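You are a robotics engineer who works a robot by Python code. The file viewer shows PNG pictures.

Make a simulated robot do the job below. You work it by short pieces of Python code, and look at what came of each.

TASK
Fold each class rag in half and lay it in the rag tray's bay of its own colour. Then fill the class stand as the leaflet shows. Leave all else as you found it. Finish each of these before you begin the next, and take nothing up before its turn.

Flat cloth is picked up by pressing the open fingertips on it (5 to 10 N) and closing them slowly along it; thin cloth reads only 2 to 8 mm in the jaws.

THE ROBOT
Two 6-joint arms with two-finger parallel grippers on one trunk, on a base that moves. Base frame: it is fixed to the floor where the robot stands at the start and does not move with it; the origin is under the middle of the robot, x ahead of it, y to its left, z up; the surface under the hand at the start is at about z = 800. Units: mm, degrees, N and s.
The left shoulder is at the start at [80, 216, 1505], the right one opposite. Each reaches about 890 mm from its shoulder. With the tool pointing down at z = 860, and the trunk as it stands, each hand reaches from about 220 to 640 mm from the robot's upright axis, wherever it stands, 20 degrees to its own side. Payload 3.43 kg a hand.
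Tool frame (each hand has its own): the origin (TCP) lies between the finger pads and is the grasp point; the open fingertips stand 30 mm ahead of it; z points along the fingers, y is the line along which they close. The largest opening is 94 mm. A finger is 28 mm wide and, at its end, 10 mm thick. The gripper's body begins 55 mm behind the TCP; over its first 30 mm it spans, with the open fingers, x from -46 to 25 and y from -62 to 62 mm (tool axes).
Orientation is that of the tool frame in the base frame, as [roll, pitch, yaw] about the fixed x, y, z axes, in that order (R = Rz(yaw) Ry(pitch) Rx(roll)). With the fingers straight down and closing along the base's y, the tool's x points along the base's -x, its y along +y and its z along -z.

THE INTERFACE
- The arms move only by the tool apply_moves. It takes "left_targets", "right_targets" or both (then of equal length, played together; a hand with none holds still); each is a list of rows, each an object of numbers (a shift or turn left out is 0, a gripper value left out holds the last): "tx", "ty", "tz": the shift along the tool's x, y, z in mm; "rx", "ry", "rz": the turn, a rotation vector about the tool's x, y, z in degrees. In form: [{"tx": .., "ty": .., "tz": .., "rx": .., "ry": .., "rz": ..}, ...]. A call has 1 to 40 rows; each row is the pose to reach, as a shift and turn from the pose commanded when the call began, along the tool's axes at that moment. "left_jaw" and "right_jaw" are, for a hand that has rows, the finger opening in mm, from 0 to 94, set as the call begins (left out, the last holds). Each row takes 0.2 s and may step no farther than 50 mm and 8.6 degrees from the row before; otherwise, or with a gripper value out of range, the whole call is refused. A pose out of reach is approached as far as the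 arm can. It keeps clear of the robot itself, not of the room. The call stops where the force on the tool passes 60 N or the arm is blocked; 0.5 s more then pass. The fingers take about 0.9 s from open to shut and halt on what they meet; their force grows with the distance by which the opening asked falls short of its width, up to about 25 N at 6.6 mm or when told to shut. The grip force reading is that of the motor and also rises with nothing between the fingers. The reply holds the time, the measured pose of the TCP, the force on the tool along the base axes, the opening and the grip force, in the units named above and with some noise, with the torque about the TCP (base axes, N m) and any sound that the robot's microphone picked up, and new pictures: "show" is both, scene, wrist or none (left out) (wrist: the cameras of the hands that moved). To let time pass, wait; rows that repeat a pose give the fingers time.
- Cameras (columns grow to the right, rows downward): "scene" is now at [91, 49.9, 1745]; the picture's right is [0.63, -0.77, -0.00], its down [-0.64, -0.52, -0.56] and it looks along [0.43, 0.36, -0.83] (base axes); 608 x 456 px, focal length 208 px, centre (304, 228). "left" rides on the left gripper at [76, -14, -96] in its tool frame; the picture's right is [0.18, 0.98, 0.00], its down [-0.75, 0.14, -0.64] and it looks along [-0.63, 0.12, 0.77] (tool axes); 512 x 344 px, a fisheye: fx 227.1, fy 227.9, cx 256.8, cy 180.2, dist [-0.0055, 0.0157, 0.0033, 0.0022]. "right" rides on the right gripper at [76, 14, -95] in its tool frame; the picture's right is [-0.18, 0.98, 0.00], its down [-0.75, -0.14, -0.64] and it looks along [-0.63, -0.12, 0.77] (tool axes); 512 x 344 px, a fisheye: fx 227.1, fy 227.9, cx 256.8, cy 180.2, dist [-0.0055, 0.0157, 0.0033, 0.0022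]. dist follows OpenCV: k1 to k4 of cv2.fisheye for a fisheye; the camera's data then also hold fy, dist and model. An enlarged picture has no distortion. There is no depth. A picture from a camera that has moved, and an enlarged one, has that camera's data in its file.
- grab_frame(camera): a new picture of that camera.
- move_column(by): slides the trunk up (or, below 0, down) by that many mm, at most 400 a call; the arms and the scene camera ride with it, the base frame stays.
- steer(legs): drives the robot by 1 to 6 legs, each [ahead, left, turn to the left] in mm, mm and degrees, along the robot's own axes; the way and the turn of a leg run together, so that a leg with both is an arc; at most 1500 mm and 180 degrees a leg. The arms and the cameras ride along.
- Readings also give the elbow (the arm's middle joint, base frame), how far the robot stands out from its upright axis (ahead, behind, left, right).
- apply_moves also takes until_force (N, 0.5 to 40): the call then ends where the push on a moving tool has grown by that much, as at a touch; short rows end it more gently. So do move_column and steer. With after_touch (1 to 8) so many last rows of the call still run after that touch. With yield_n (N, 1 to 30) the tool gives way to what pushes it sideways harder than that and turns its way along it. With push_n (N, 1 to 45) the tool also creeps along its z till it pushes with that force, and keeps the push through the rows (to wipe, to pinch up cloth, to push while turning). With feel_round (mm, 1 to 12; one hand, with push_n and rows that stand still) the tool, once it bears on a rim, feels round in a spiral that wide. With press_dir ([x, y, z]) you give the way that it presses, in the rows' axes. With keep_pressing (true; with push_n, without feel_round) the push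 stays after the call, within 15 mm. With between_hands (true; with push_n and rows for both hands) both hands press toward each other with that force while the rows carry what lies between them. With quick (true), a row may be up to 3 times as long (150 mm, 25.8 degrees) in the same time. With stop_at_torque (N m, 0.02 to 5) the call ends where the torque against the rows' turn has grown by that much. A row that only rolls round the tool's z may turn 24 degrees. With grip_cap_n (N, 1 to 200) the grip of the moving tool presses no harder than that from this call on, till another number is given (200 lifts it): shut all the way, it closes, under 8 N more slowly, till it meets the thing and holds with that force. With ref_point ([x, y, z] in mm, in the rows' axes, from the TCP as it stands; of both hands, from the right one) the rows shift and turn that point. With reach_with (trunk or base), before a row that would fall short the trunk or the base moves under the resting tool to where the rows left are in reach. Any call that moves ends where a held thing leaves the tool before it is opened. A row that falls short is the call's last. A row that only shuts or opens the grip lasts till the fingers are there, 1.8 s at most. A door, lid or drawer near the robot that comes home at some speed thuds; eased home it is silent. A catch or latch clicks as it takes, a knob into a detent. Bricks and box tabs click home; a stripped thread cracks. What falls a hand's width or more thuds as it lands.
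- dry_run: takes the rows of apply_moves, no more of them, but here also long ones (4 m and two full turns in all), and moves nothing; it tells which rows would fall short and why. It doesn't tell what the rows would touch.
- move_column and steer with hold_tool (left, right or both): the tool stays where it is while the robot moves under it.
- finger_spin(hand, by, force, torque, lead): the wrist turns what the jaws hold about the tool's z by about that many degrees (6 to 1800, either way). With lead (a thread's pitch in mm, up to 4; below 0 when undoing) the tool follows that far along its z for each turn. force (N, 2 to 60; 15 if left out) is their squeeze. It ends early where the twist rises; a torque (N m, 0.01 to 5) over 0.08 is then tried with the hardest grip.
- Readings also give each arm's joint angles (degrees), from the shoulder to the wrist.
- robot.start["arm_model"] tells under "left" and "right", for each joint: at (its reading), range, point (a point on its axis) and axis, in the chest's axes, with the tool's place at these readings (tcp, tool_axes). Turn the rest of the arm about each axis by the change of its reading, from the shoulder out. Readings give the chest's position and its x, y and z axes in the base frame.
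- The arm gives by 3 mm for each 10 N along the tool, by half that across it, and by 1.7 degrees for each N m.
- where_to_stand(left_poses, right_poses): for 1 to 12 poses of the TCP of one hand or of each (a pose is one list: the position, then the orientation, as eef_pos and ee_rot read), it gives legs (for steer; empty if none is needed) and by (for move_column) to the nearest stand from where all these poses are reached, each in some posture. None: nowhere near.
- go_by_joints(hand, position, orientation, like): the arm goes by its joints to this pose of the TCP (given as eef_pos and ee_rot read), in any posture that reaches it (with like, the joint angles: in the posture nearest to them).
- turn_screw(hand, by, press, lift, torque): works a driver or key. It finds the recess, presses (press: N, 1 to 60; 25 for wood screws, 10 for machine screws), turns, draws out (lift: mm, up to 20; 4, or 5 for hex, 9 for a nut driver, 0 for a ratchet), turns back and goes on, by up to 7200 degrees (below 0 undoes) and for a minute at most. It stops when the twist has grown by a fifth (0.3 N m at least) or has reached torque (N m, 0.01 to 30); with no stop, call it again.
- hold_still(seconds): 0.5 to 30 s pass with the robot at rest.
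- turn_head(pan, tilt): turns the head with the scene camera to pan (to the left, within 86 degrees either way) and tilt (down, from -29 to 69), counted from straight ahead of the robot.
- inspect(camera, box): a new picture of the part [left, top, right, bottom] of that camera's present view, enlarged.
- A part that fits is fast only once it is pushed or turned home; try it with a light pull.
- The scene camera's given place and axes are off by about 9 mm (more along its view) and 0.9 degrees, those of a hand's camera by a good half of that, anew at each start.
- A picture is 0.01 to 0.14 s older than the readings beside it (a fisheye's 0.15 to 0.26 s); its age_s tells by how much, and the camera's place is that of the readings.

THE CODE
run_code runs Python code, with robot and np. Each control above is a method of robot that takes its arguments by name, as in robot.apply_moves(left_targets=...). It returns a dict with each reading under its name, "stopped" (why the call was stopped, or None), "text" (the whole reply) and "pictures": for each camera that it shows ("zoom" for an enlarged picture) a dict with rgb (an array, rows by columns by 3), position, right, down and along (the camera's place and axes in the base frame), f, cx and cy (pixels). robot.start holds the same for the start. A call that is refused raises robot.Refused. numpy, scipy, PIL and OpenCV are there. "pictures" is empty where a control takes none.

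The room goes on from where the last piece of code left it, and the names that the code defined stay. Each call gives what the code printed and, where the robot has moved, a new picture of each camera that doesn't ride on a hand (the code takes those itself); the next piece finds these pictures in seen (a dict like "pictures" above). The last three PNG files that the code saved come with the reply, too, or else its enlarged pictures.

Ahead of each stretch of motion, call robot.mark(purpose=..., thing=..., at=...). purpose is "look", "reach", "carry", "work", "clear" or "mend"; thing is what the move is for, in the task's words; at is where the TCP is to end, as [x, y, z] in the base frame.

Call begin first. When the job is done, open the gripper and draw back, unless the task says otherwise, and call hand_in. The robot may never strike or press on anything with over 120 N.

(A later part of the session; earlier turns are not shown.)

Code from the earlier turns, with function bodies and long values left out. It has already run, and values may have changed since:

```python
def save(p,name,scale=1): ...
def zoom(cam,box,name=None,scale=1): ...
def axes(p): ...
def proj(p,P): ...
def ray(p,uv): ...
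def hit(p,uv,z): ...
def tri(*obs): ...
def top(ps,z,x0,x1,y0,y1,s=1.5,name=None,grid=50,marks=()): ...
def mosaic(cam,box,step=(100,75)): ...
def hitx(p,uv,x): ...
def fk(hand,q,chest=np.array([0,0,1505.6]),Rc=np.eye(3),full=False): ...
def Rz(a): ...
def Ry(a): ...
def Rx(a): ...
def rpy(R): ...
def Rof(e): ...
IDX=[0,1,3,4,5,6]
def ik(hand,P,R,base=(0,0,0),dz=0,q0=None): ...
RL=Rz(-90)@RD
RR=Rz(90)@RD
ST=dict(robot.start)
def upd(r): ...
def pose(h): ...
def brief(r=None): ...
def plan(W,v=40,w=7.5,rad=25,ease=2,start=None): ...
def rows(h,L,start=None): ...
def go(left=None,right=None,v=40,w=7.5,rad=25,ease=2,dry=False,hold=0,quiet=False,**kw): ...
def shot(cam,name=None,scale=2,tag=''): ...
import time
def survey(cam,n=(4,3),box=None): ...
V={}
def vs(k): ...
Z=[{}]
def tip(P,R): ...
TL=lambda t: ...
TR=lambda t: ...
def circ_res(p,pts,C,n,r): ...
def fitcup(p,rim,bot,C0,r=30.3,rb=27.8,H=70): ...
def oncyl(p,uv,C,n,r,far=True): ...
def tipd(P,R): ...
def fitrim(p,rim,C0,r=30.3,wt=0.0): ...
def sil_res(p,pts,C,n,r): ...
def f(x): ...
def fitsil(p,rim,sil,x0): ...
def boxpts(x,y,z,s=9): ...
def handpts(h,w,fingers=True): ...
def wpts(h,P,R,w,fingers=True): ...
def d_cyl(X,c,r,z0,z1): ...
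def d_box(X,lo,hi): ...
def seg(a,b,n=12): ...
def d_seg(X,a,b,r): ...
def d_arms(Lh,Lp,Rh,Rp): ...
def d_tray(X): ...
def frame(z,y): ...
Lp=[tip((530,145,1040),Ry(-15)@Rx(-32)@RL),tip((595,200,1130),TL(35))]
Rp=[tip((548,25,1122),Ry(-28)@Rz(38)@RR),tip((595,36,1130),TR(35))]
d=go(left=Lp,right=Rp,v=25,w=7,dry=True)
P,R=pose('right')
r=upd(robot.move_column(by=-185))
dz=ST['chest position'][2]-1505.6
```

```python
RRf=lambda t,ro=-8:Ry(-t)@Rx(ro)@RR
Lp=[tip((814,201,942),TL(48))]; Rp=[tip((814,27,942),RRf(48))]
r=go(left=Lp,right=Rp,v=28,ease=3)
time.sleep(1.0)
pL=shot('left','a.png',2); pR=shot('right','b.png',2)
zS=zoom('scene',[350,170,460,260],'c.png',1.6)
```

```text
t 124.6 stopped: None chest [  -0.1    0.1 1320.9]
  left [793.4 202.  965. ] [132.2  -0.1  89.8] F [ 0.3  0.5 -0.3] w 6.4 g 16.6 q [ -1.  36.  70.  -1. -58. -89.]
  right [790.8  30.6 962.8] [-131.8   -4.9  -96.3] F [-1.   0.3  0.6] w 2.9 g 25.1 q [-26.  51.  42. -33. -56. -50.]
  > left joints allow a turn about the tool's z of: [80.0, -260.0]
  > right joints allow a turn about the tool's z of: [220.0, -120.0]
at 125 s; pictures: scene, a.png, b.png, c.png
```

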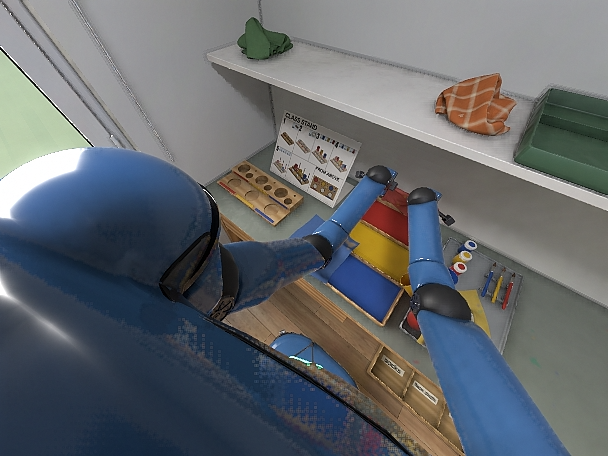

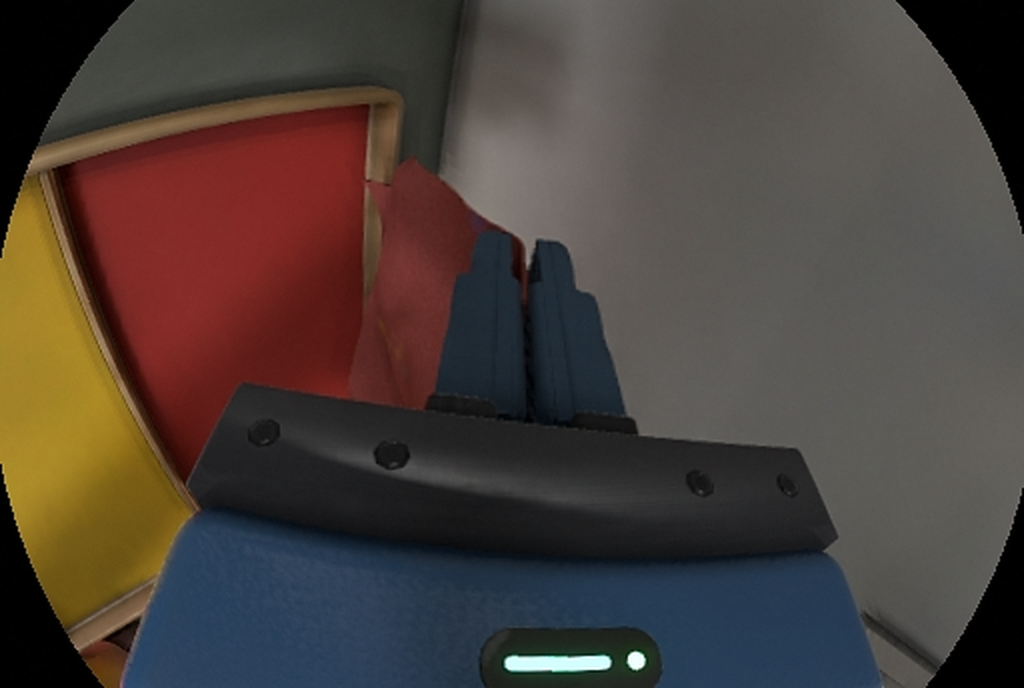

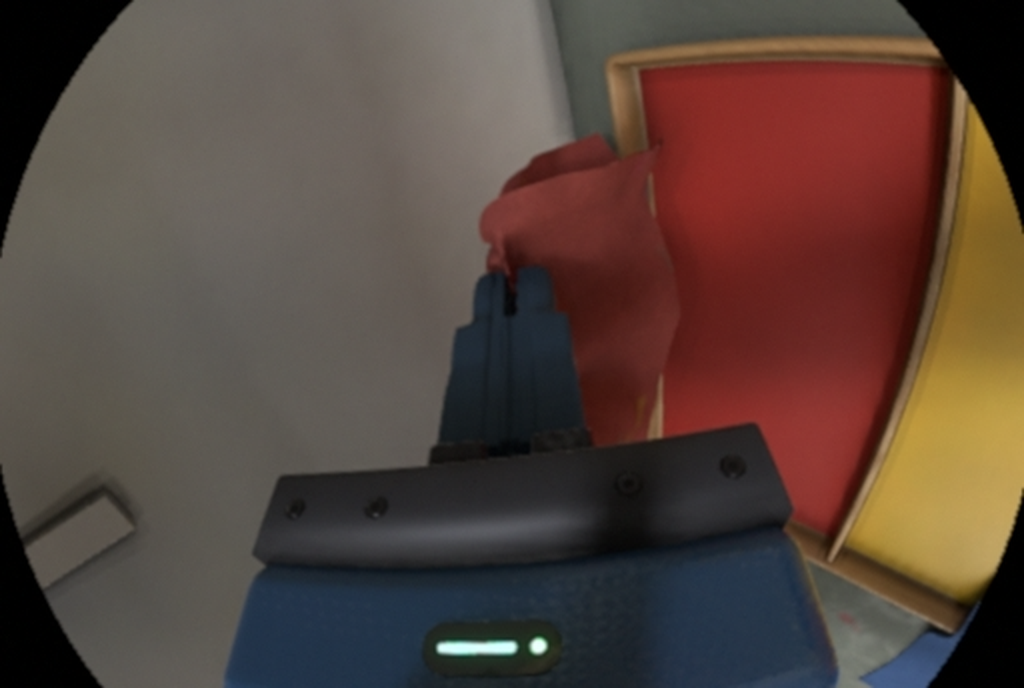

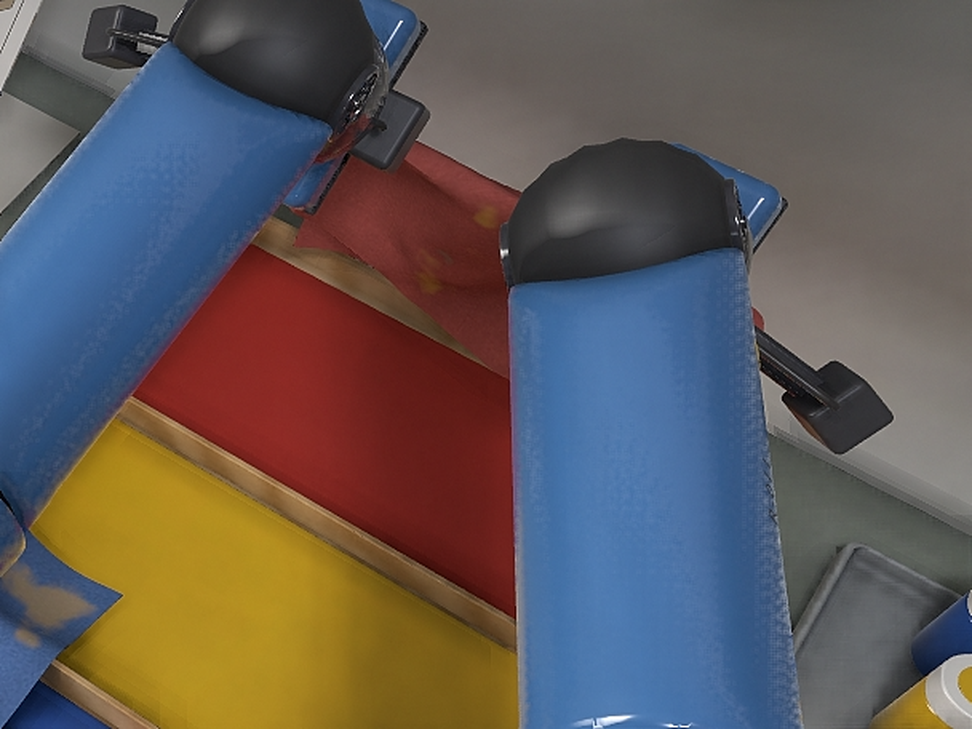

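```python
robot.mark(purpose='carry',thing='red class rag',at=[710,114,852])
path=[(831,925,52),(831,898,52),(800,884,48),(760,855,44),(729,829,40)]
Lp=[tip((x,201,z),TL(t)) for x,z,t in path]; Rp=[tip((x,27,z),RRf(t,-4)) for x,z,t in path]
d=go(left=Lp,right=Rp,v=12,rad=8,dry=True)
if 'every row is in reach' in d['text']:
    r=go(left=Lp,right=Rp,v=12,rad=8)
    pL=shot('left','a.png',2); pR=shot('right','b.png',2)
    zS=zoom('scene',[350,180,460,270],'c.png',1.6)
```

```text
dry 16 rows: every row is in reach
t 128.8 stopped: None chest [  -0.2    0.  1320.9]
  left [707.3 198.7 848.4] [139.9   0.   90.2] F [-0.7 -0.2 -0.1] w 6.4 g 16.5 q [ -2.  23.  74.  -2. -57. -88.]
  right [709.8  29.1 849.7] [-140.    -3.4  -92.3] F [-0.7 -0.1 -1.5] w 2.9 g 25.4 q [-28.  36.  52. -25. -56. -54.]
  > left joints allow a turn about the tool's z of: [80.0, -260.0]
  > right joints allow a turn about the tool's z of: [220.0, -120.0]
at 129 s; pictures: scene, a.png, b.png, c.png
```

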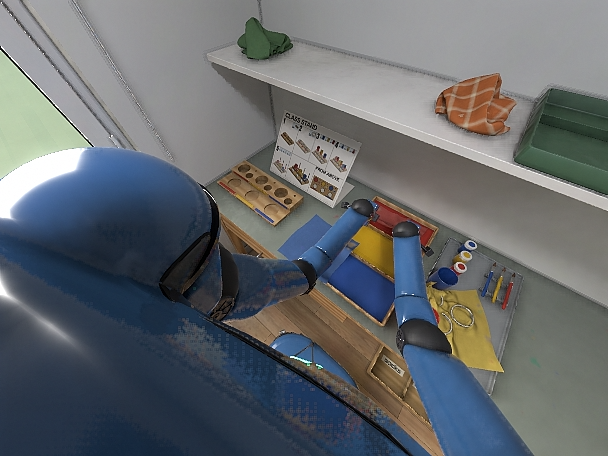

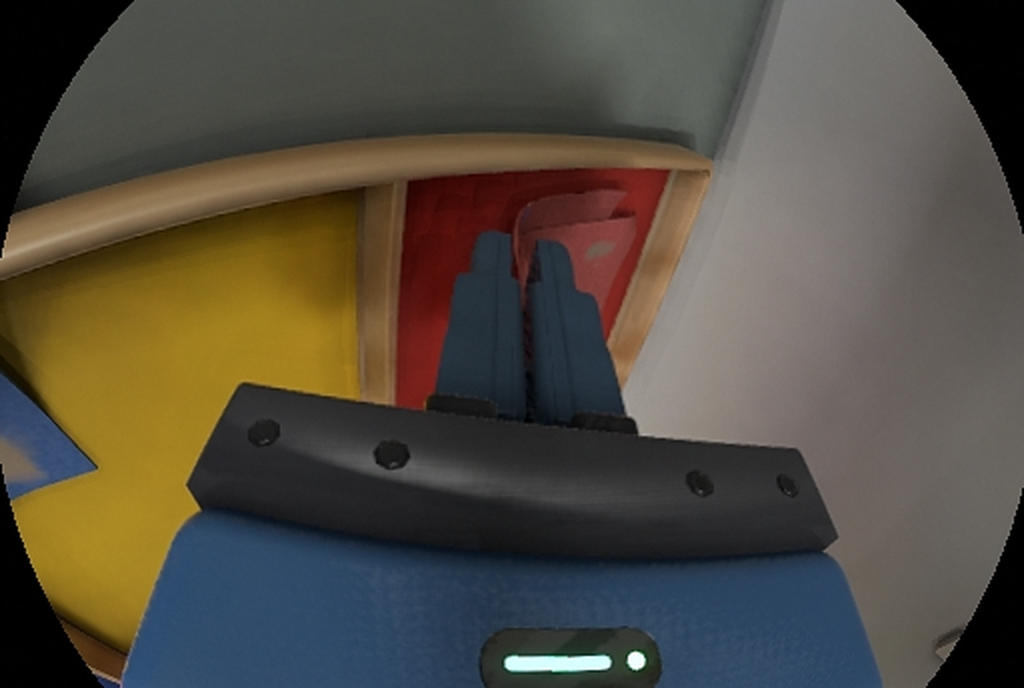

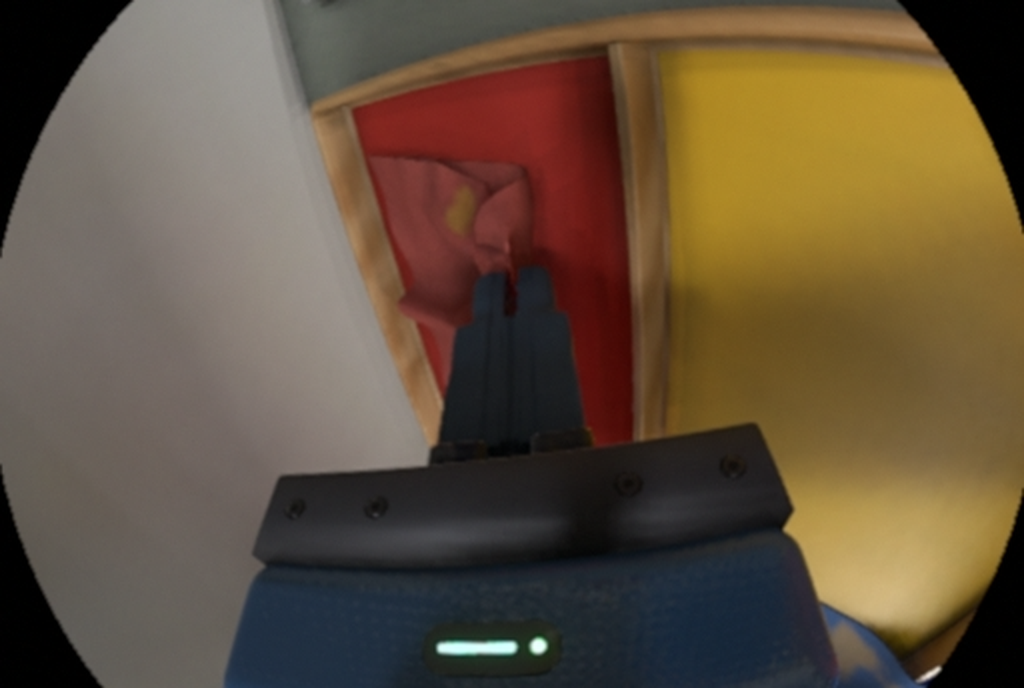

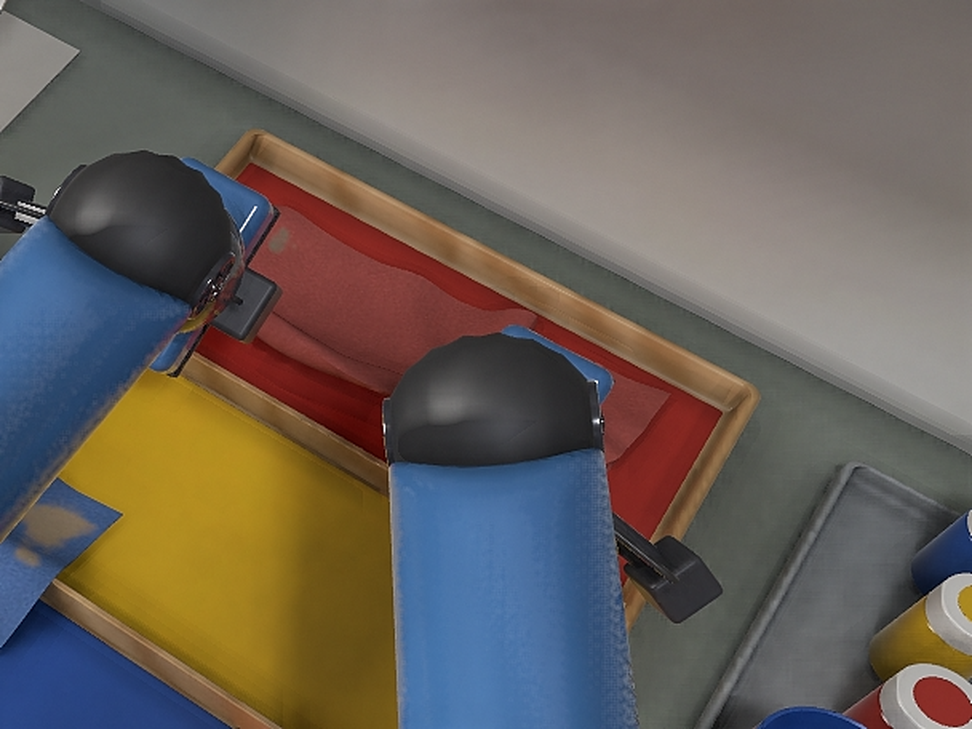

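```python
robot.mark(purpose='clear',thing='red class rag',at=[600,150,940])
r=upd(robot.apply_moves(left_targets=Z*2,right_targets=Z*2,left_jaw=19,right_jaw=17))
PL,RLc=pose('left'); PR,RRc=pose('right')
r=go(left=[(PL-45*RLc[:,2],RLc),tip((610,240,915),TL(25))],right=[(PR-45*RRc[:,2],RRc),tip((610,50,925),TR(25))],v=25,rad=20)
V['L8']=survey('left',(5,2));V['R8']=survey('right',(5,2)); V['S8']=survey('scene',(3,2),[350,180,460,270])
top(vs('L8'),808,670,870,-70,260,3.5,'a.png',grid=20)
top(vs('R8'),808,670,870,-70,260,3.5,'b.png',grid=20)
zS=zoom('scene',[355,180,450,260],'c.png',2)
```

```text
t 132.0 stopped: None chest [  -0.3    0.  1320.9]
  left [597.8 239.1 942.8] [154.8   0.2  90.1] F [ 0.4 -0.2 -0.2] w 19.4 g 0.0 q [  3.  18. 105.   2. -98. -92.]
  right [597.8  49.2 951. ] [-155.    -0.2  -89.9] F [ 0.3  0.  -0.5] w 16.8 g 0.2 q [-32.  29.  89. -13. -96. -62.]
  > left joints allow a turn about the tool's z of: [80.0, -260.0]
  > right joints allow a turn about the tool's z of: [230.0, -110.0]
at 132 s; pictures: scene, a.png, b.png, c.png
```

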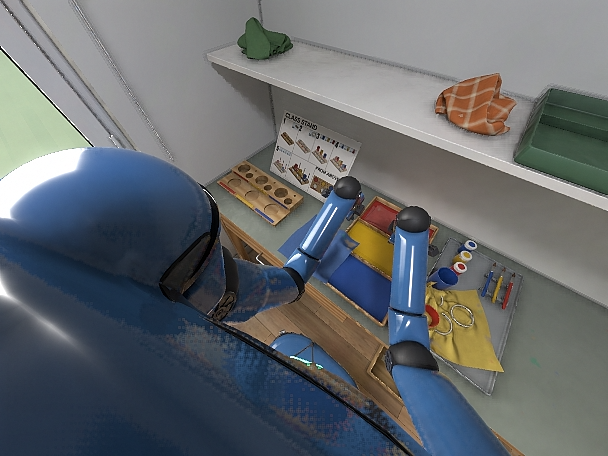

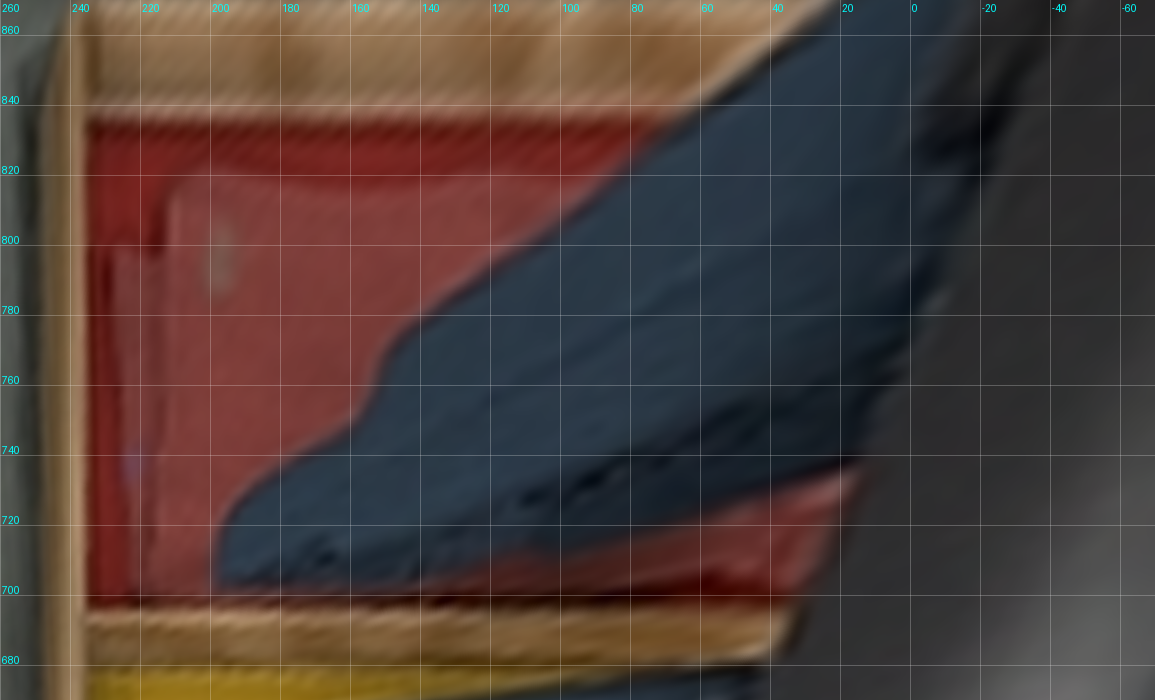

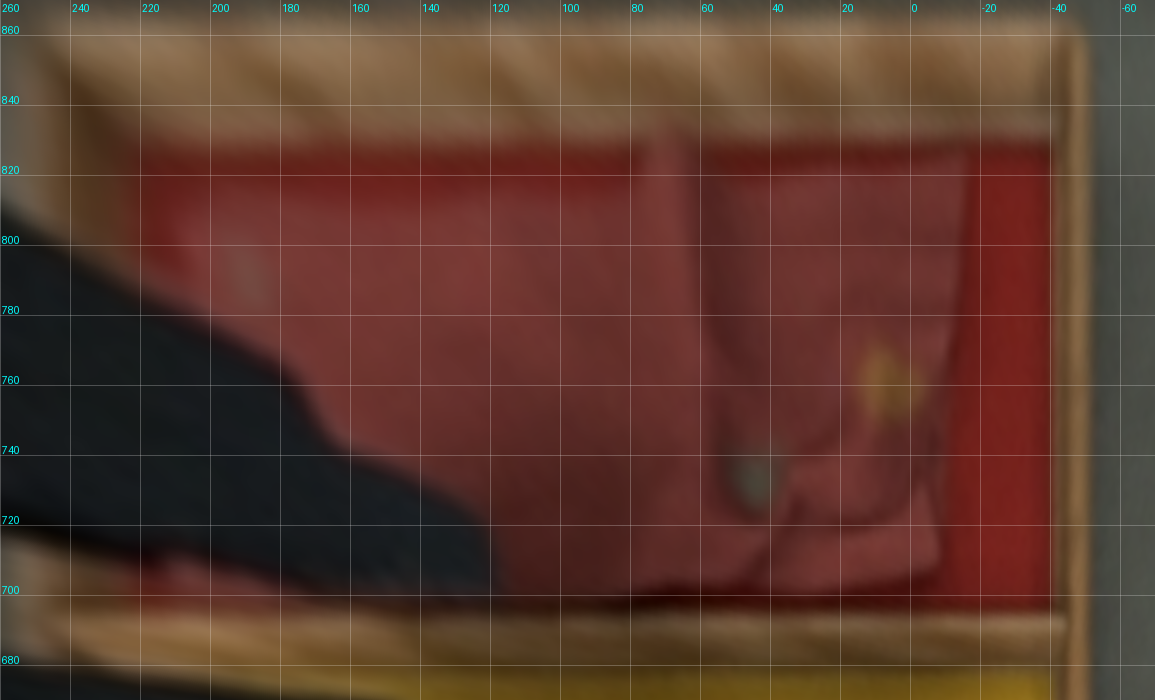

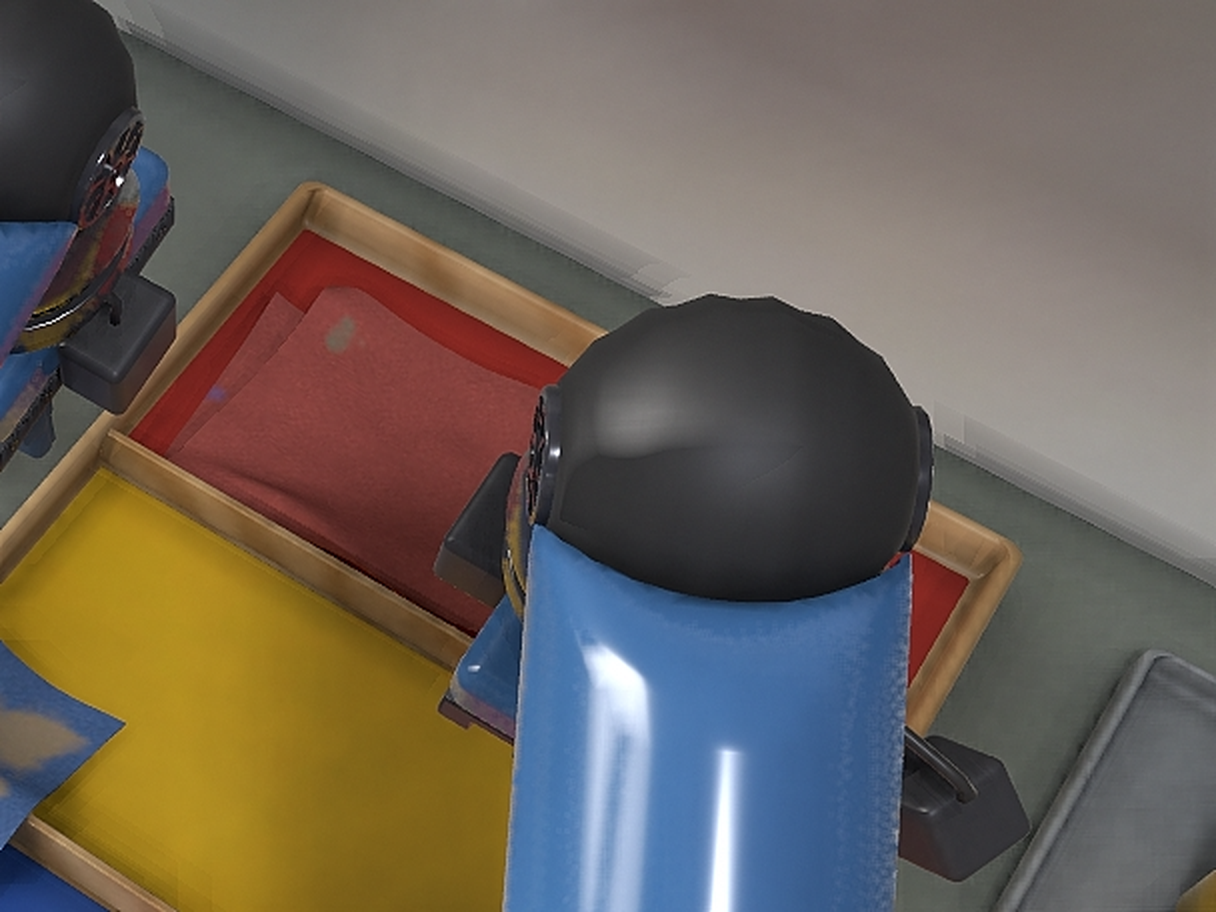

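```python
c=proj(V['R8'],np.array([765,20,810.])); print(c)
zR=zoom('right',[int(c[0]-55),int(c[1]-55),int(c[0]+55),int(c[1]+55)],'a.png',2)
V['S8b']=survey('scene',(3,2),[270,200,370,300])
top(vs('S8b'),803,310,620,120,440,3,'b.png',grid=20)
top(vs('L0'),803,310,620,120,440,3,'c.png',grid=20);
```

```text
[184.9  75.6]
at 132 s; pictures: a.png, b.png, c.png
```

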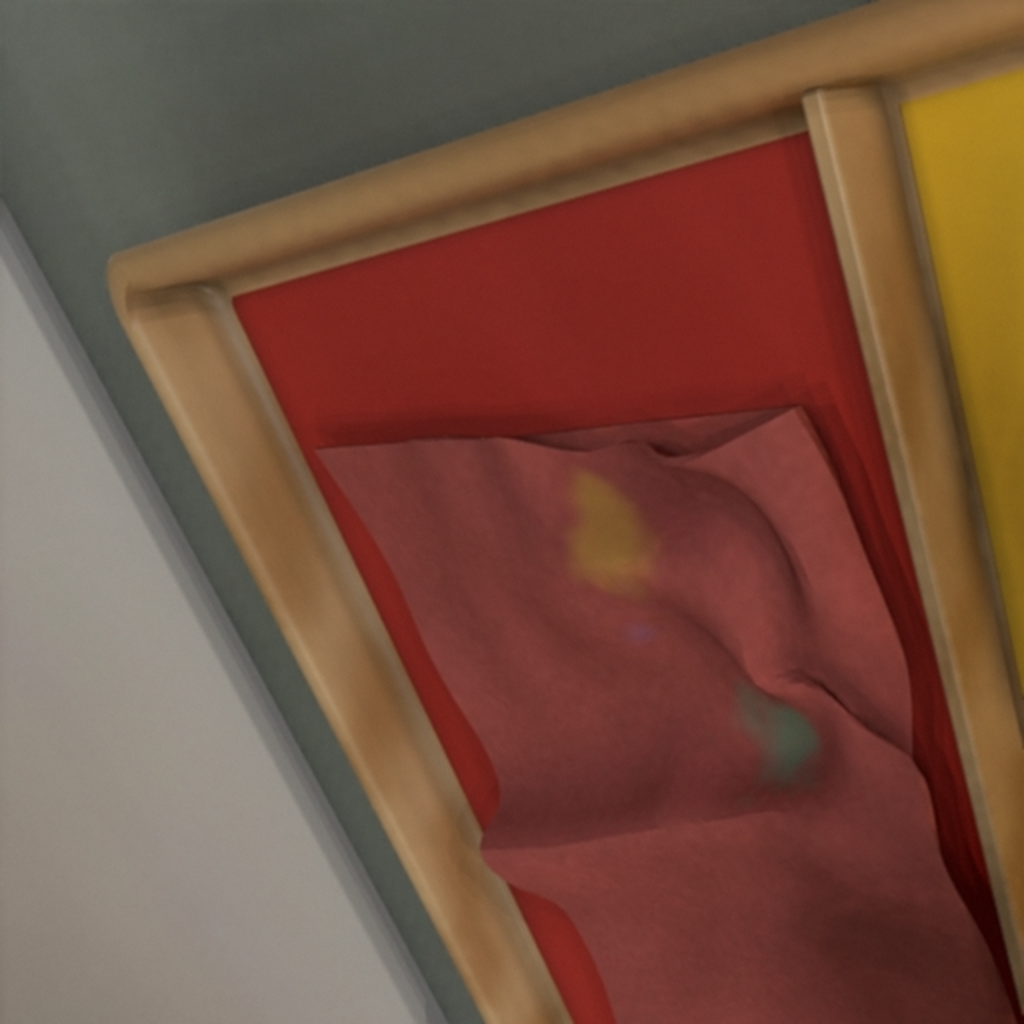

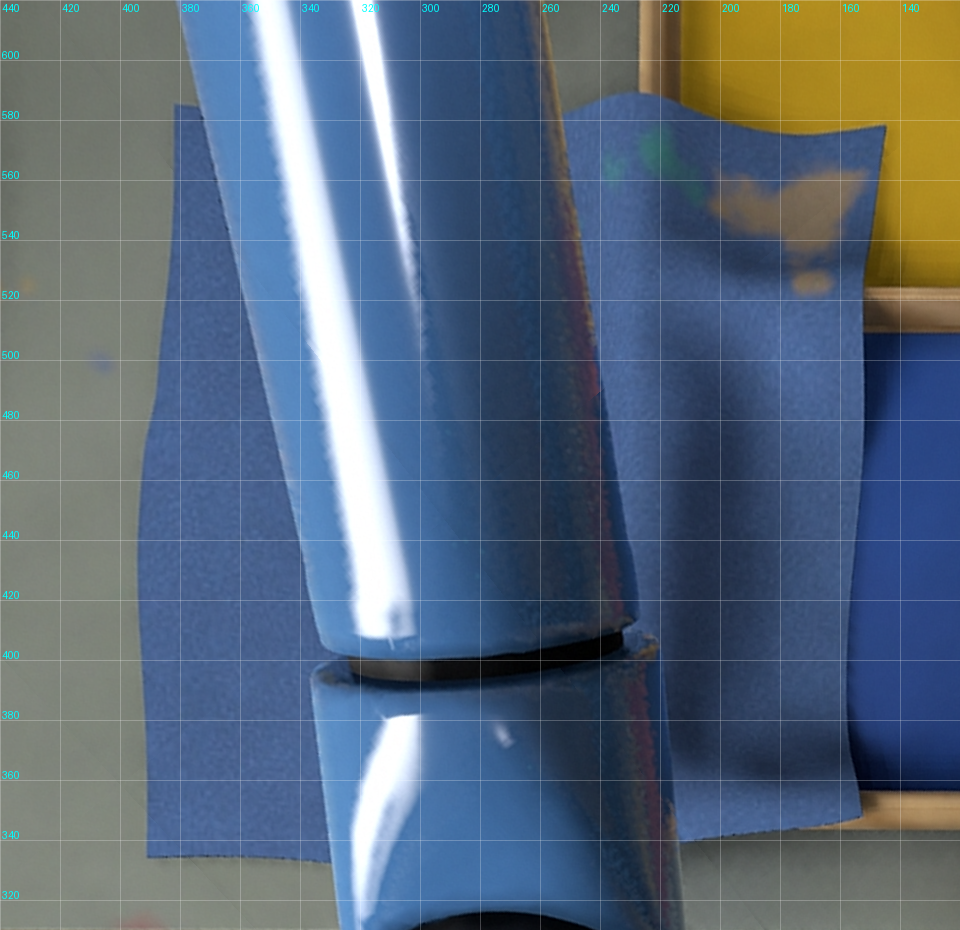

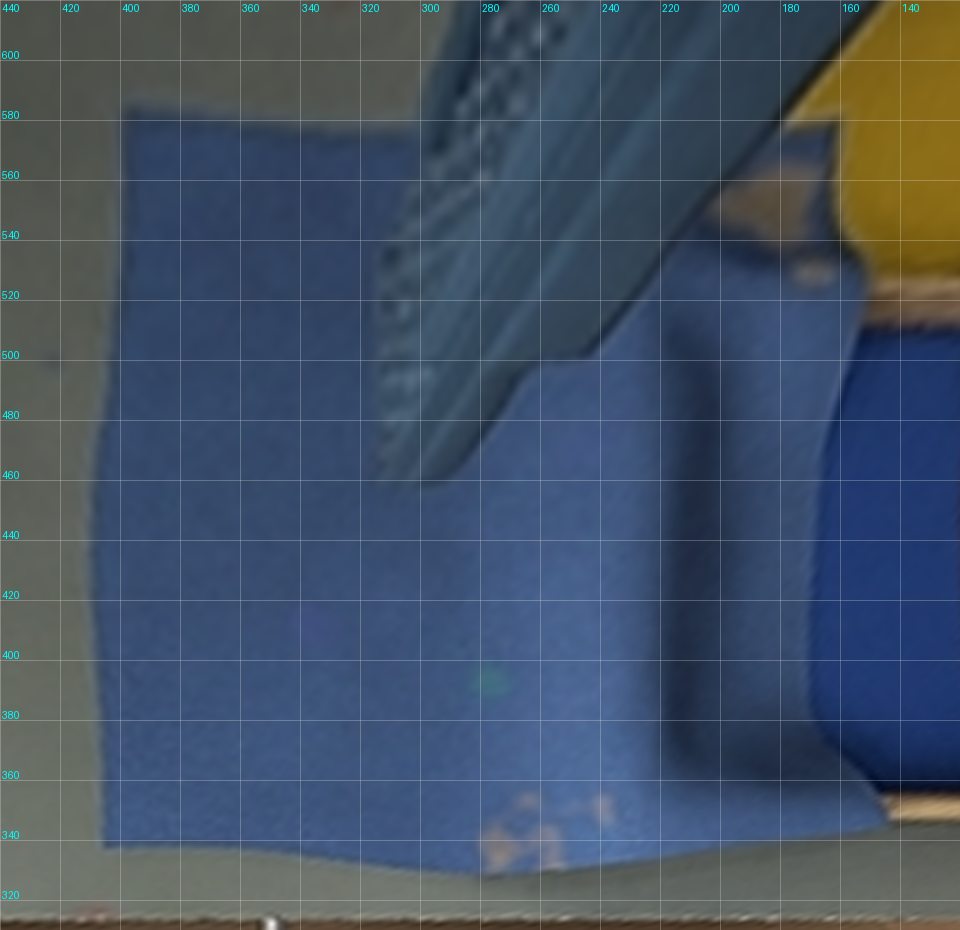

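```python
robot.mark(purpose='reach',thing='blue class rag',at=[465,288,870])
Lp=[tip((500,365,885),TL(14)),tip((461,383,842),TL(4))]; Rp=[tip((505,175,890),TR(14)),tip((468,192,846),TR(4))]
d=go(left=Lp,right=Rp,v=35,dry=True)
if 'every row is in reach' in d['text']:
    r=go(left=Lp,right=Rp,v=35,left_jaw=52,right_jaw=52)
    V['L9']=survey('left',(5,2));V['R9']=survey('right',(5,2))
    top(vs('L9'),803,310,620,220,480,3,'a.png',grid=20)
    top(vs('R9'),812,310,620,100,360,3,'b.png',grid=20)
    zS=zoom('scene',[355,180,450,260],'c.png',2)
```

```text
dry 9 rows: every row is in reach
t 134.2 stopped: None chest [  -0.5    0.4 1320.9]
  left [458.1 384.4 868.8] [175.9  -0.2  89.6] F [-0.1  0.4  0.2] w 52.3 g 0.1 q [  25.   10.  106.    2. -112. -115.]
  right [463.8 191.  879.6] [-175.8    0.   -90.4] F [0.1 0.1 0.2] w 52.0 g 0.2 q [ -48.   34.   70.   -3. -102.  -42.]
  > left joints allow a turn about the tool's z of: [50.0, -280.0]
  > right joints allow a turn about the tool's z of: [210.0, -130.0]
at 134 s; pictures: scene, a.png, b.png, c.png
```

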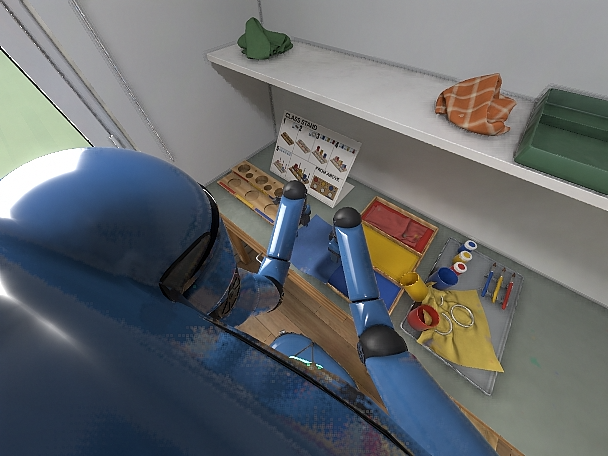

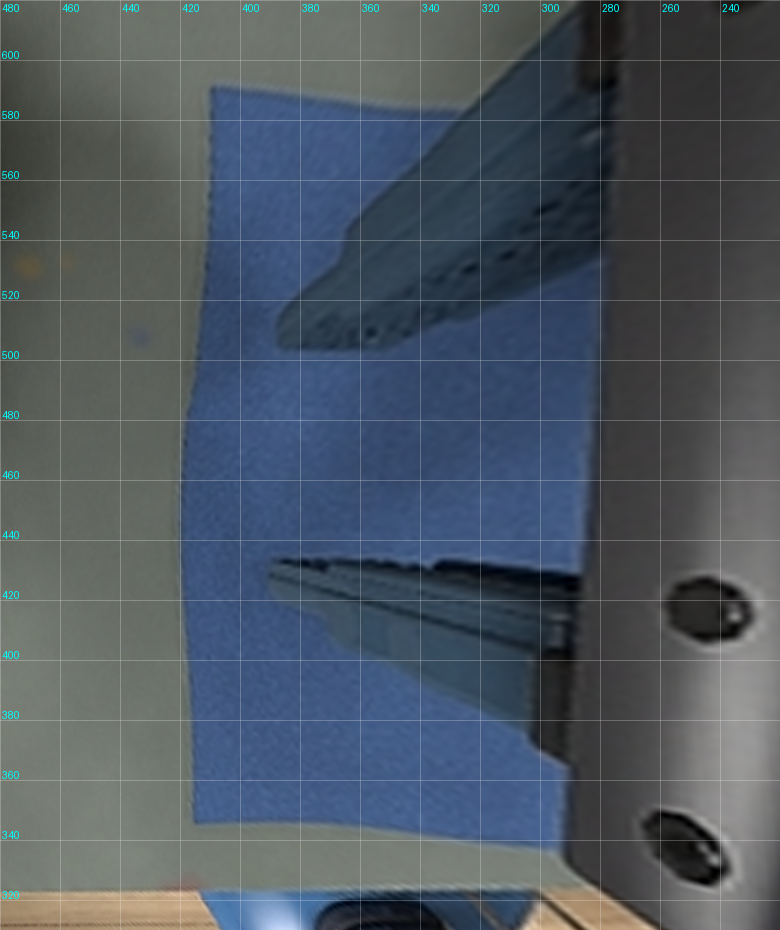

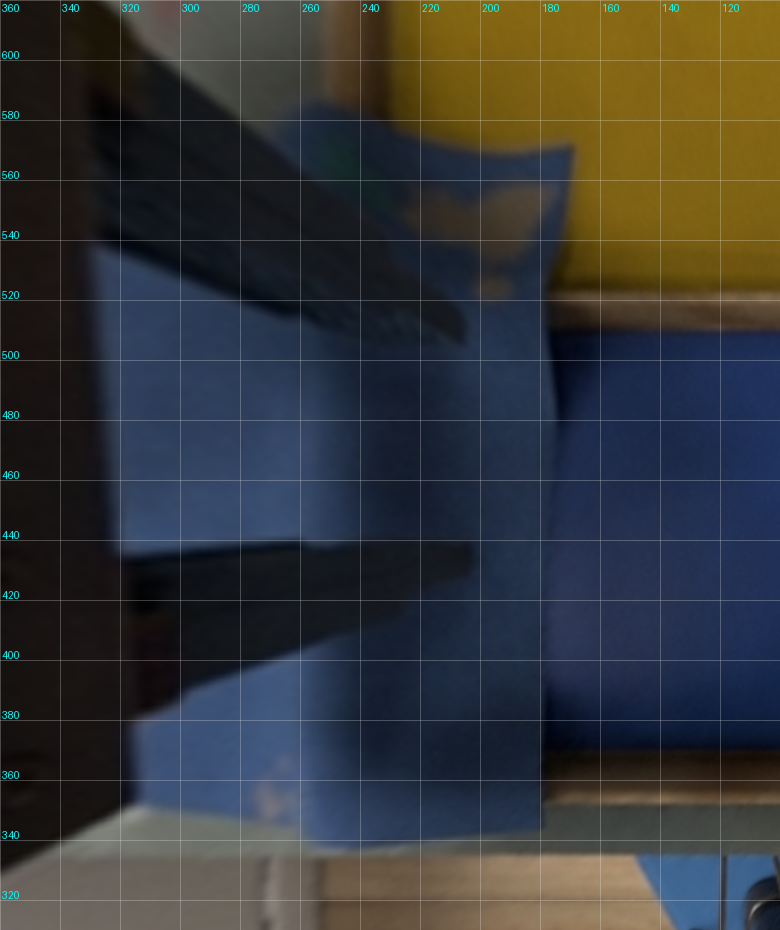

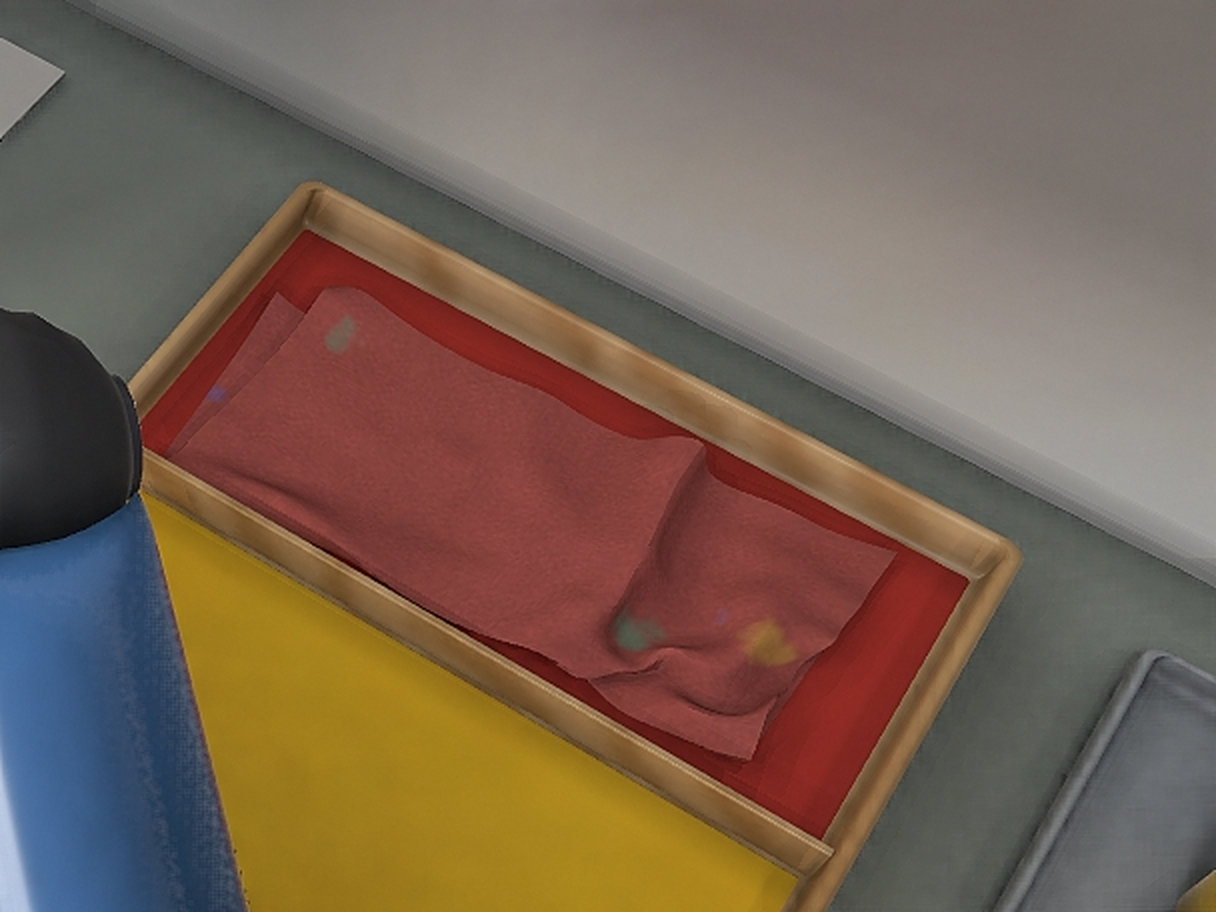

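```python
robot.mark(purpose='reach',thing='blue class rag',at=[468,298,834])
r=go(left=[tip((468,398,818),RL),tip((468,398,804),RL)],right=[tip((468,198,832),RR),tip((468,198,810),RR)],v=12,rad=6,until_force=6,quiet=True)
r=upd(robot.apply_moves(left_targets=Z*6,right_targets=Z*6,push_n=7)); brief(r)
shot('left','a.png');shot('right','b.png');
```

```text
t 138.0 stopped: None chest [  -1.1   -0.8 1320.4]
  left [469.2 397.3 831.7] [-179.9    0.    90. ] F [-1.6  1.3  6.8] w 51.8 g 0.0 q [  25.   13.   94.   -0. -108. -115.]
  right [468.2 198.5 836.6] [-180.     0.2  -89.9] F [ 1.  -0.5  7.5] w 51.7 g 0.0 q [-47.  37.  57.   0. -94. -43.]
  > left joints allow a turn about the tool's z of: [50.0, -280.0]
  > right joints allow a turn about the tool's z of: [210.0, -120.0]
at 138 s; pictures: scene, a.png, b.png
```

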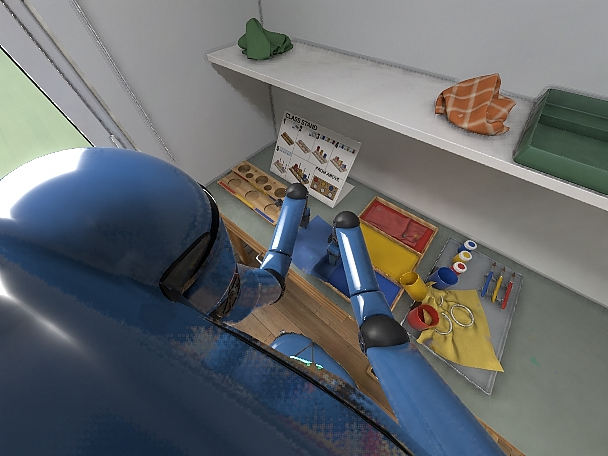

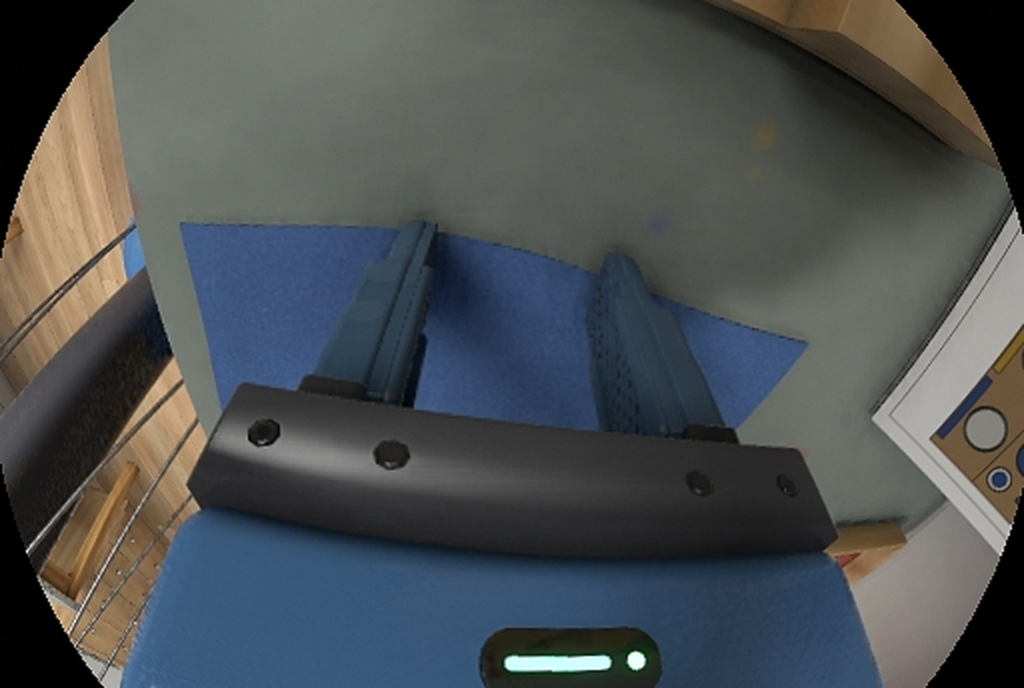

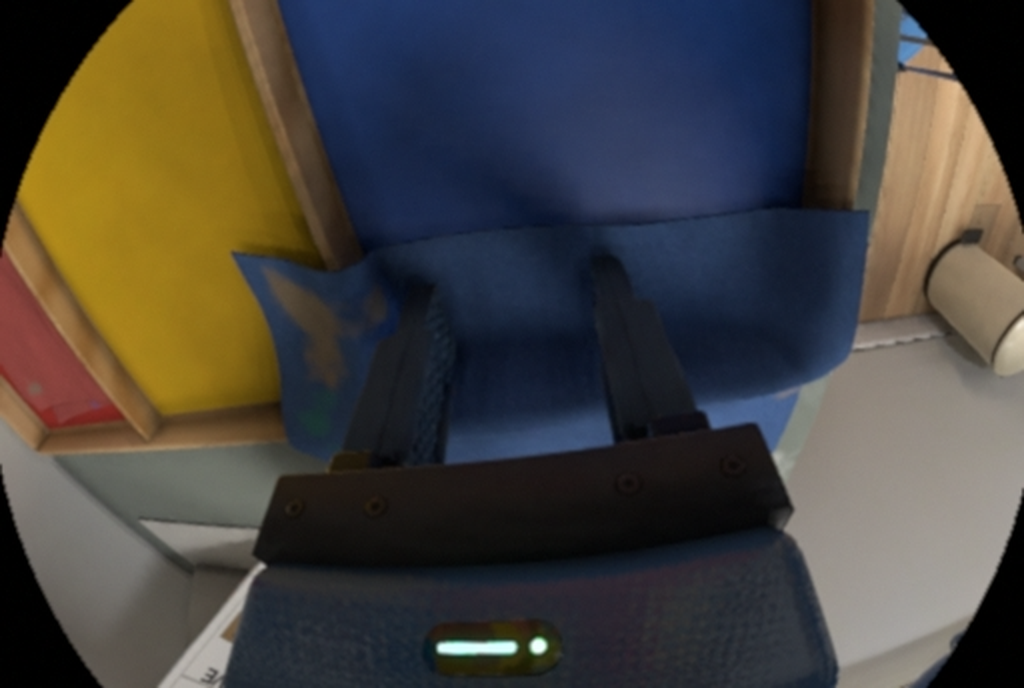

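```python
robot.mark(purpose='work',thing='blue class rag',at=[468,298,900])
r=upd(robot.apply_moves(left_targets=Z*10,right_targets=Z*10,push_n=7,left_jaw=0,right_jaw=0,grip_cap_n=7)); brief(r)
if min(r['left_gripper_width'],r['right_gripper_width'])>1.5:
    r=go(left=[tip((468,397,835),TL(2)),tip((478,397,880),TL(18))],right=[tip((468,196,837),TR(2)),tip((478,193,880),TR(18))],v=14,grip_cap_n=15)
shot('left','a.png');shot('right','b.png');zS=zoom('scene',[285,200,385,300],'c.png',1.6)
```

```text
t 143.8 stopped: None chest [  -0.9   -0.7 1320.4]
  left [469.5 397.4 831.8] [179.8   0.1  90.5] F [-0.1  1.3  6.8] w 9.3 g 6.4 q [  25.   13.   95.    0. -108. -115.]
  right [468.4 198.6 836.7] [179.9   0.4 -89.8] F [1.4 0.3 6.9] w 10.2 g 4.5 q [-47.  37.  57.   0. -94. -44.]
  > left joints allow a turn about the tool's z of: [50.0, -280.0]
  > right joints allow a turn about the tool's z of: [210.0, -120.0]
t 145.9 stopped: None chest [   0.7    0.3 1320.8]
  left [469.1 398.1 905.8] [162.2   0.   89.9] F [ 0.4 -0.4  0.1] w 2.9 g 16.0 q [  29.    7.  114.    9. -106. -116.]
  right [471.9 192.9 903.4] [-162.1   -0.3  -90.1] F [0.4 0.3 0.4] w 2.6 g 15.3 q [-51.  30.  80. -14. -98. -42.]
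  > left joints allow a turn about the tool's z of: [50.0, -280.0]
  > right joints allow a turn about the tool's z of: [210.0, -130.0]
at 146 s; pictures: scene, a.png, b.png, c.png
```

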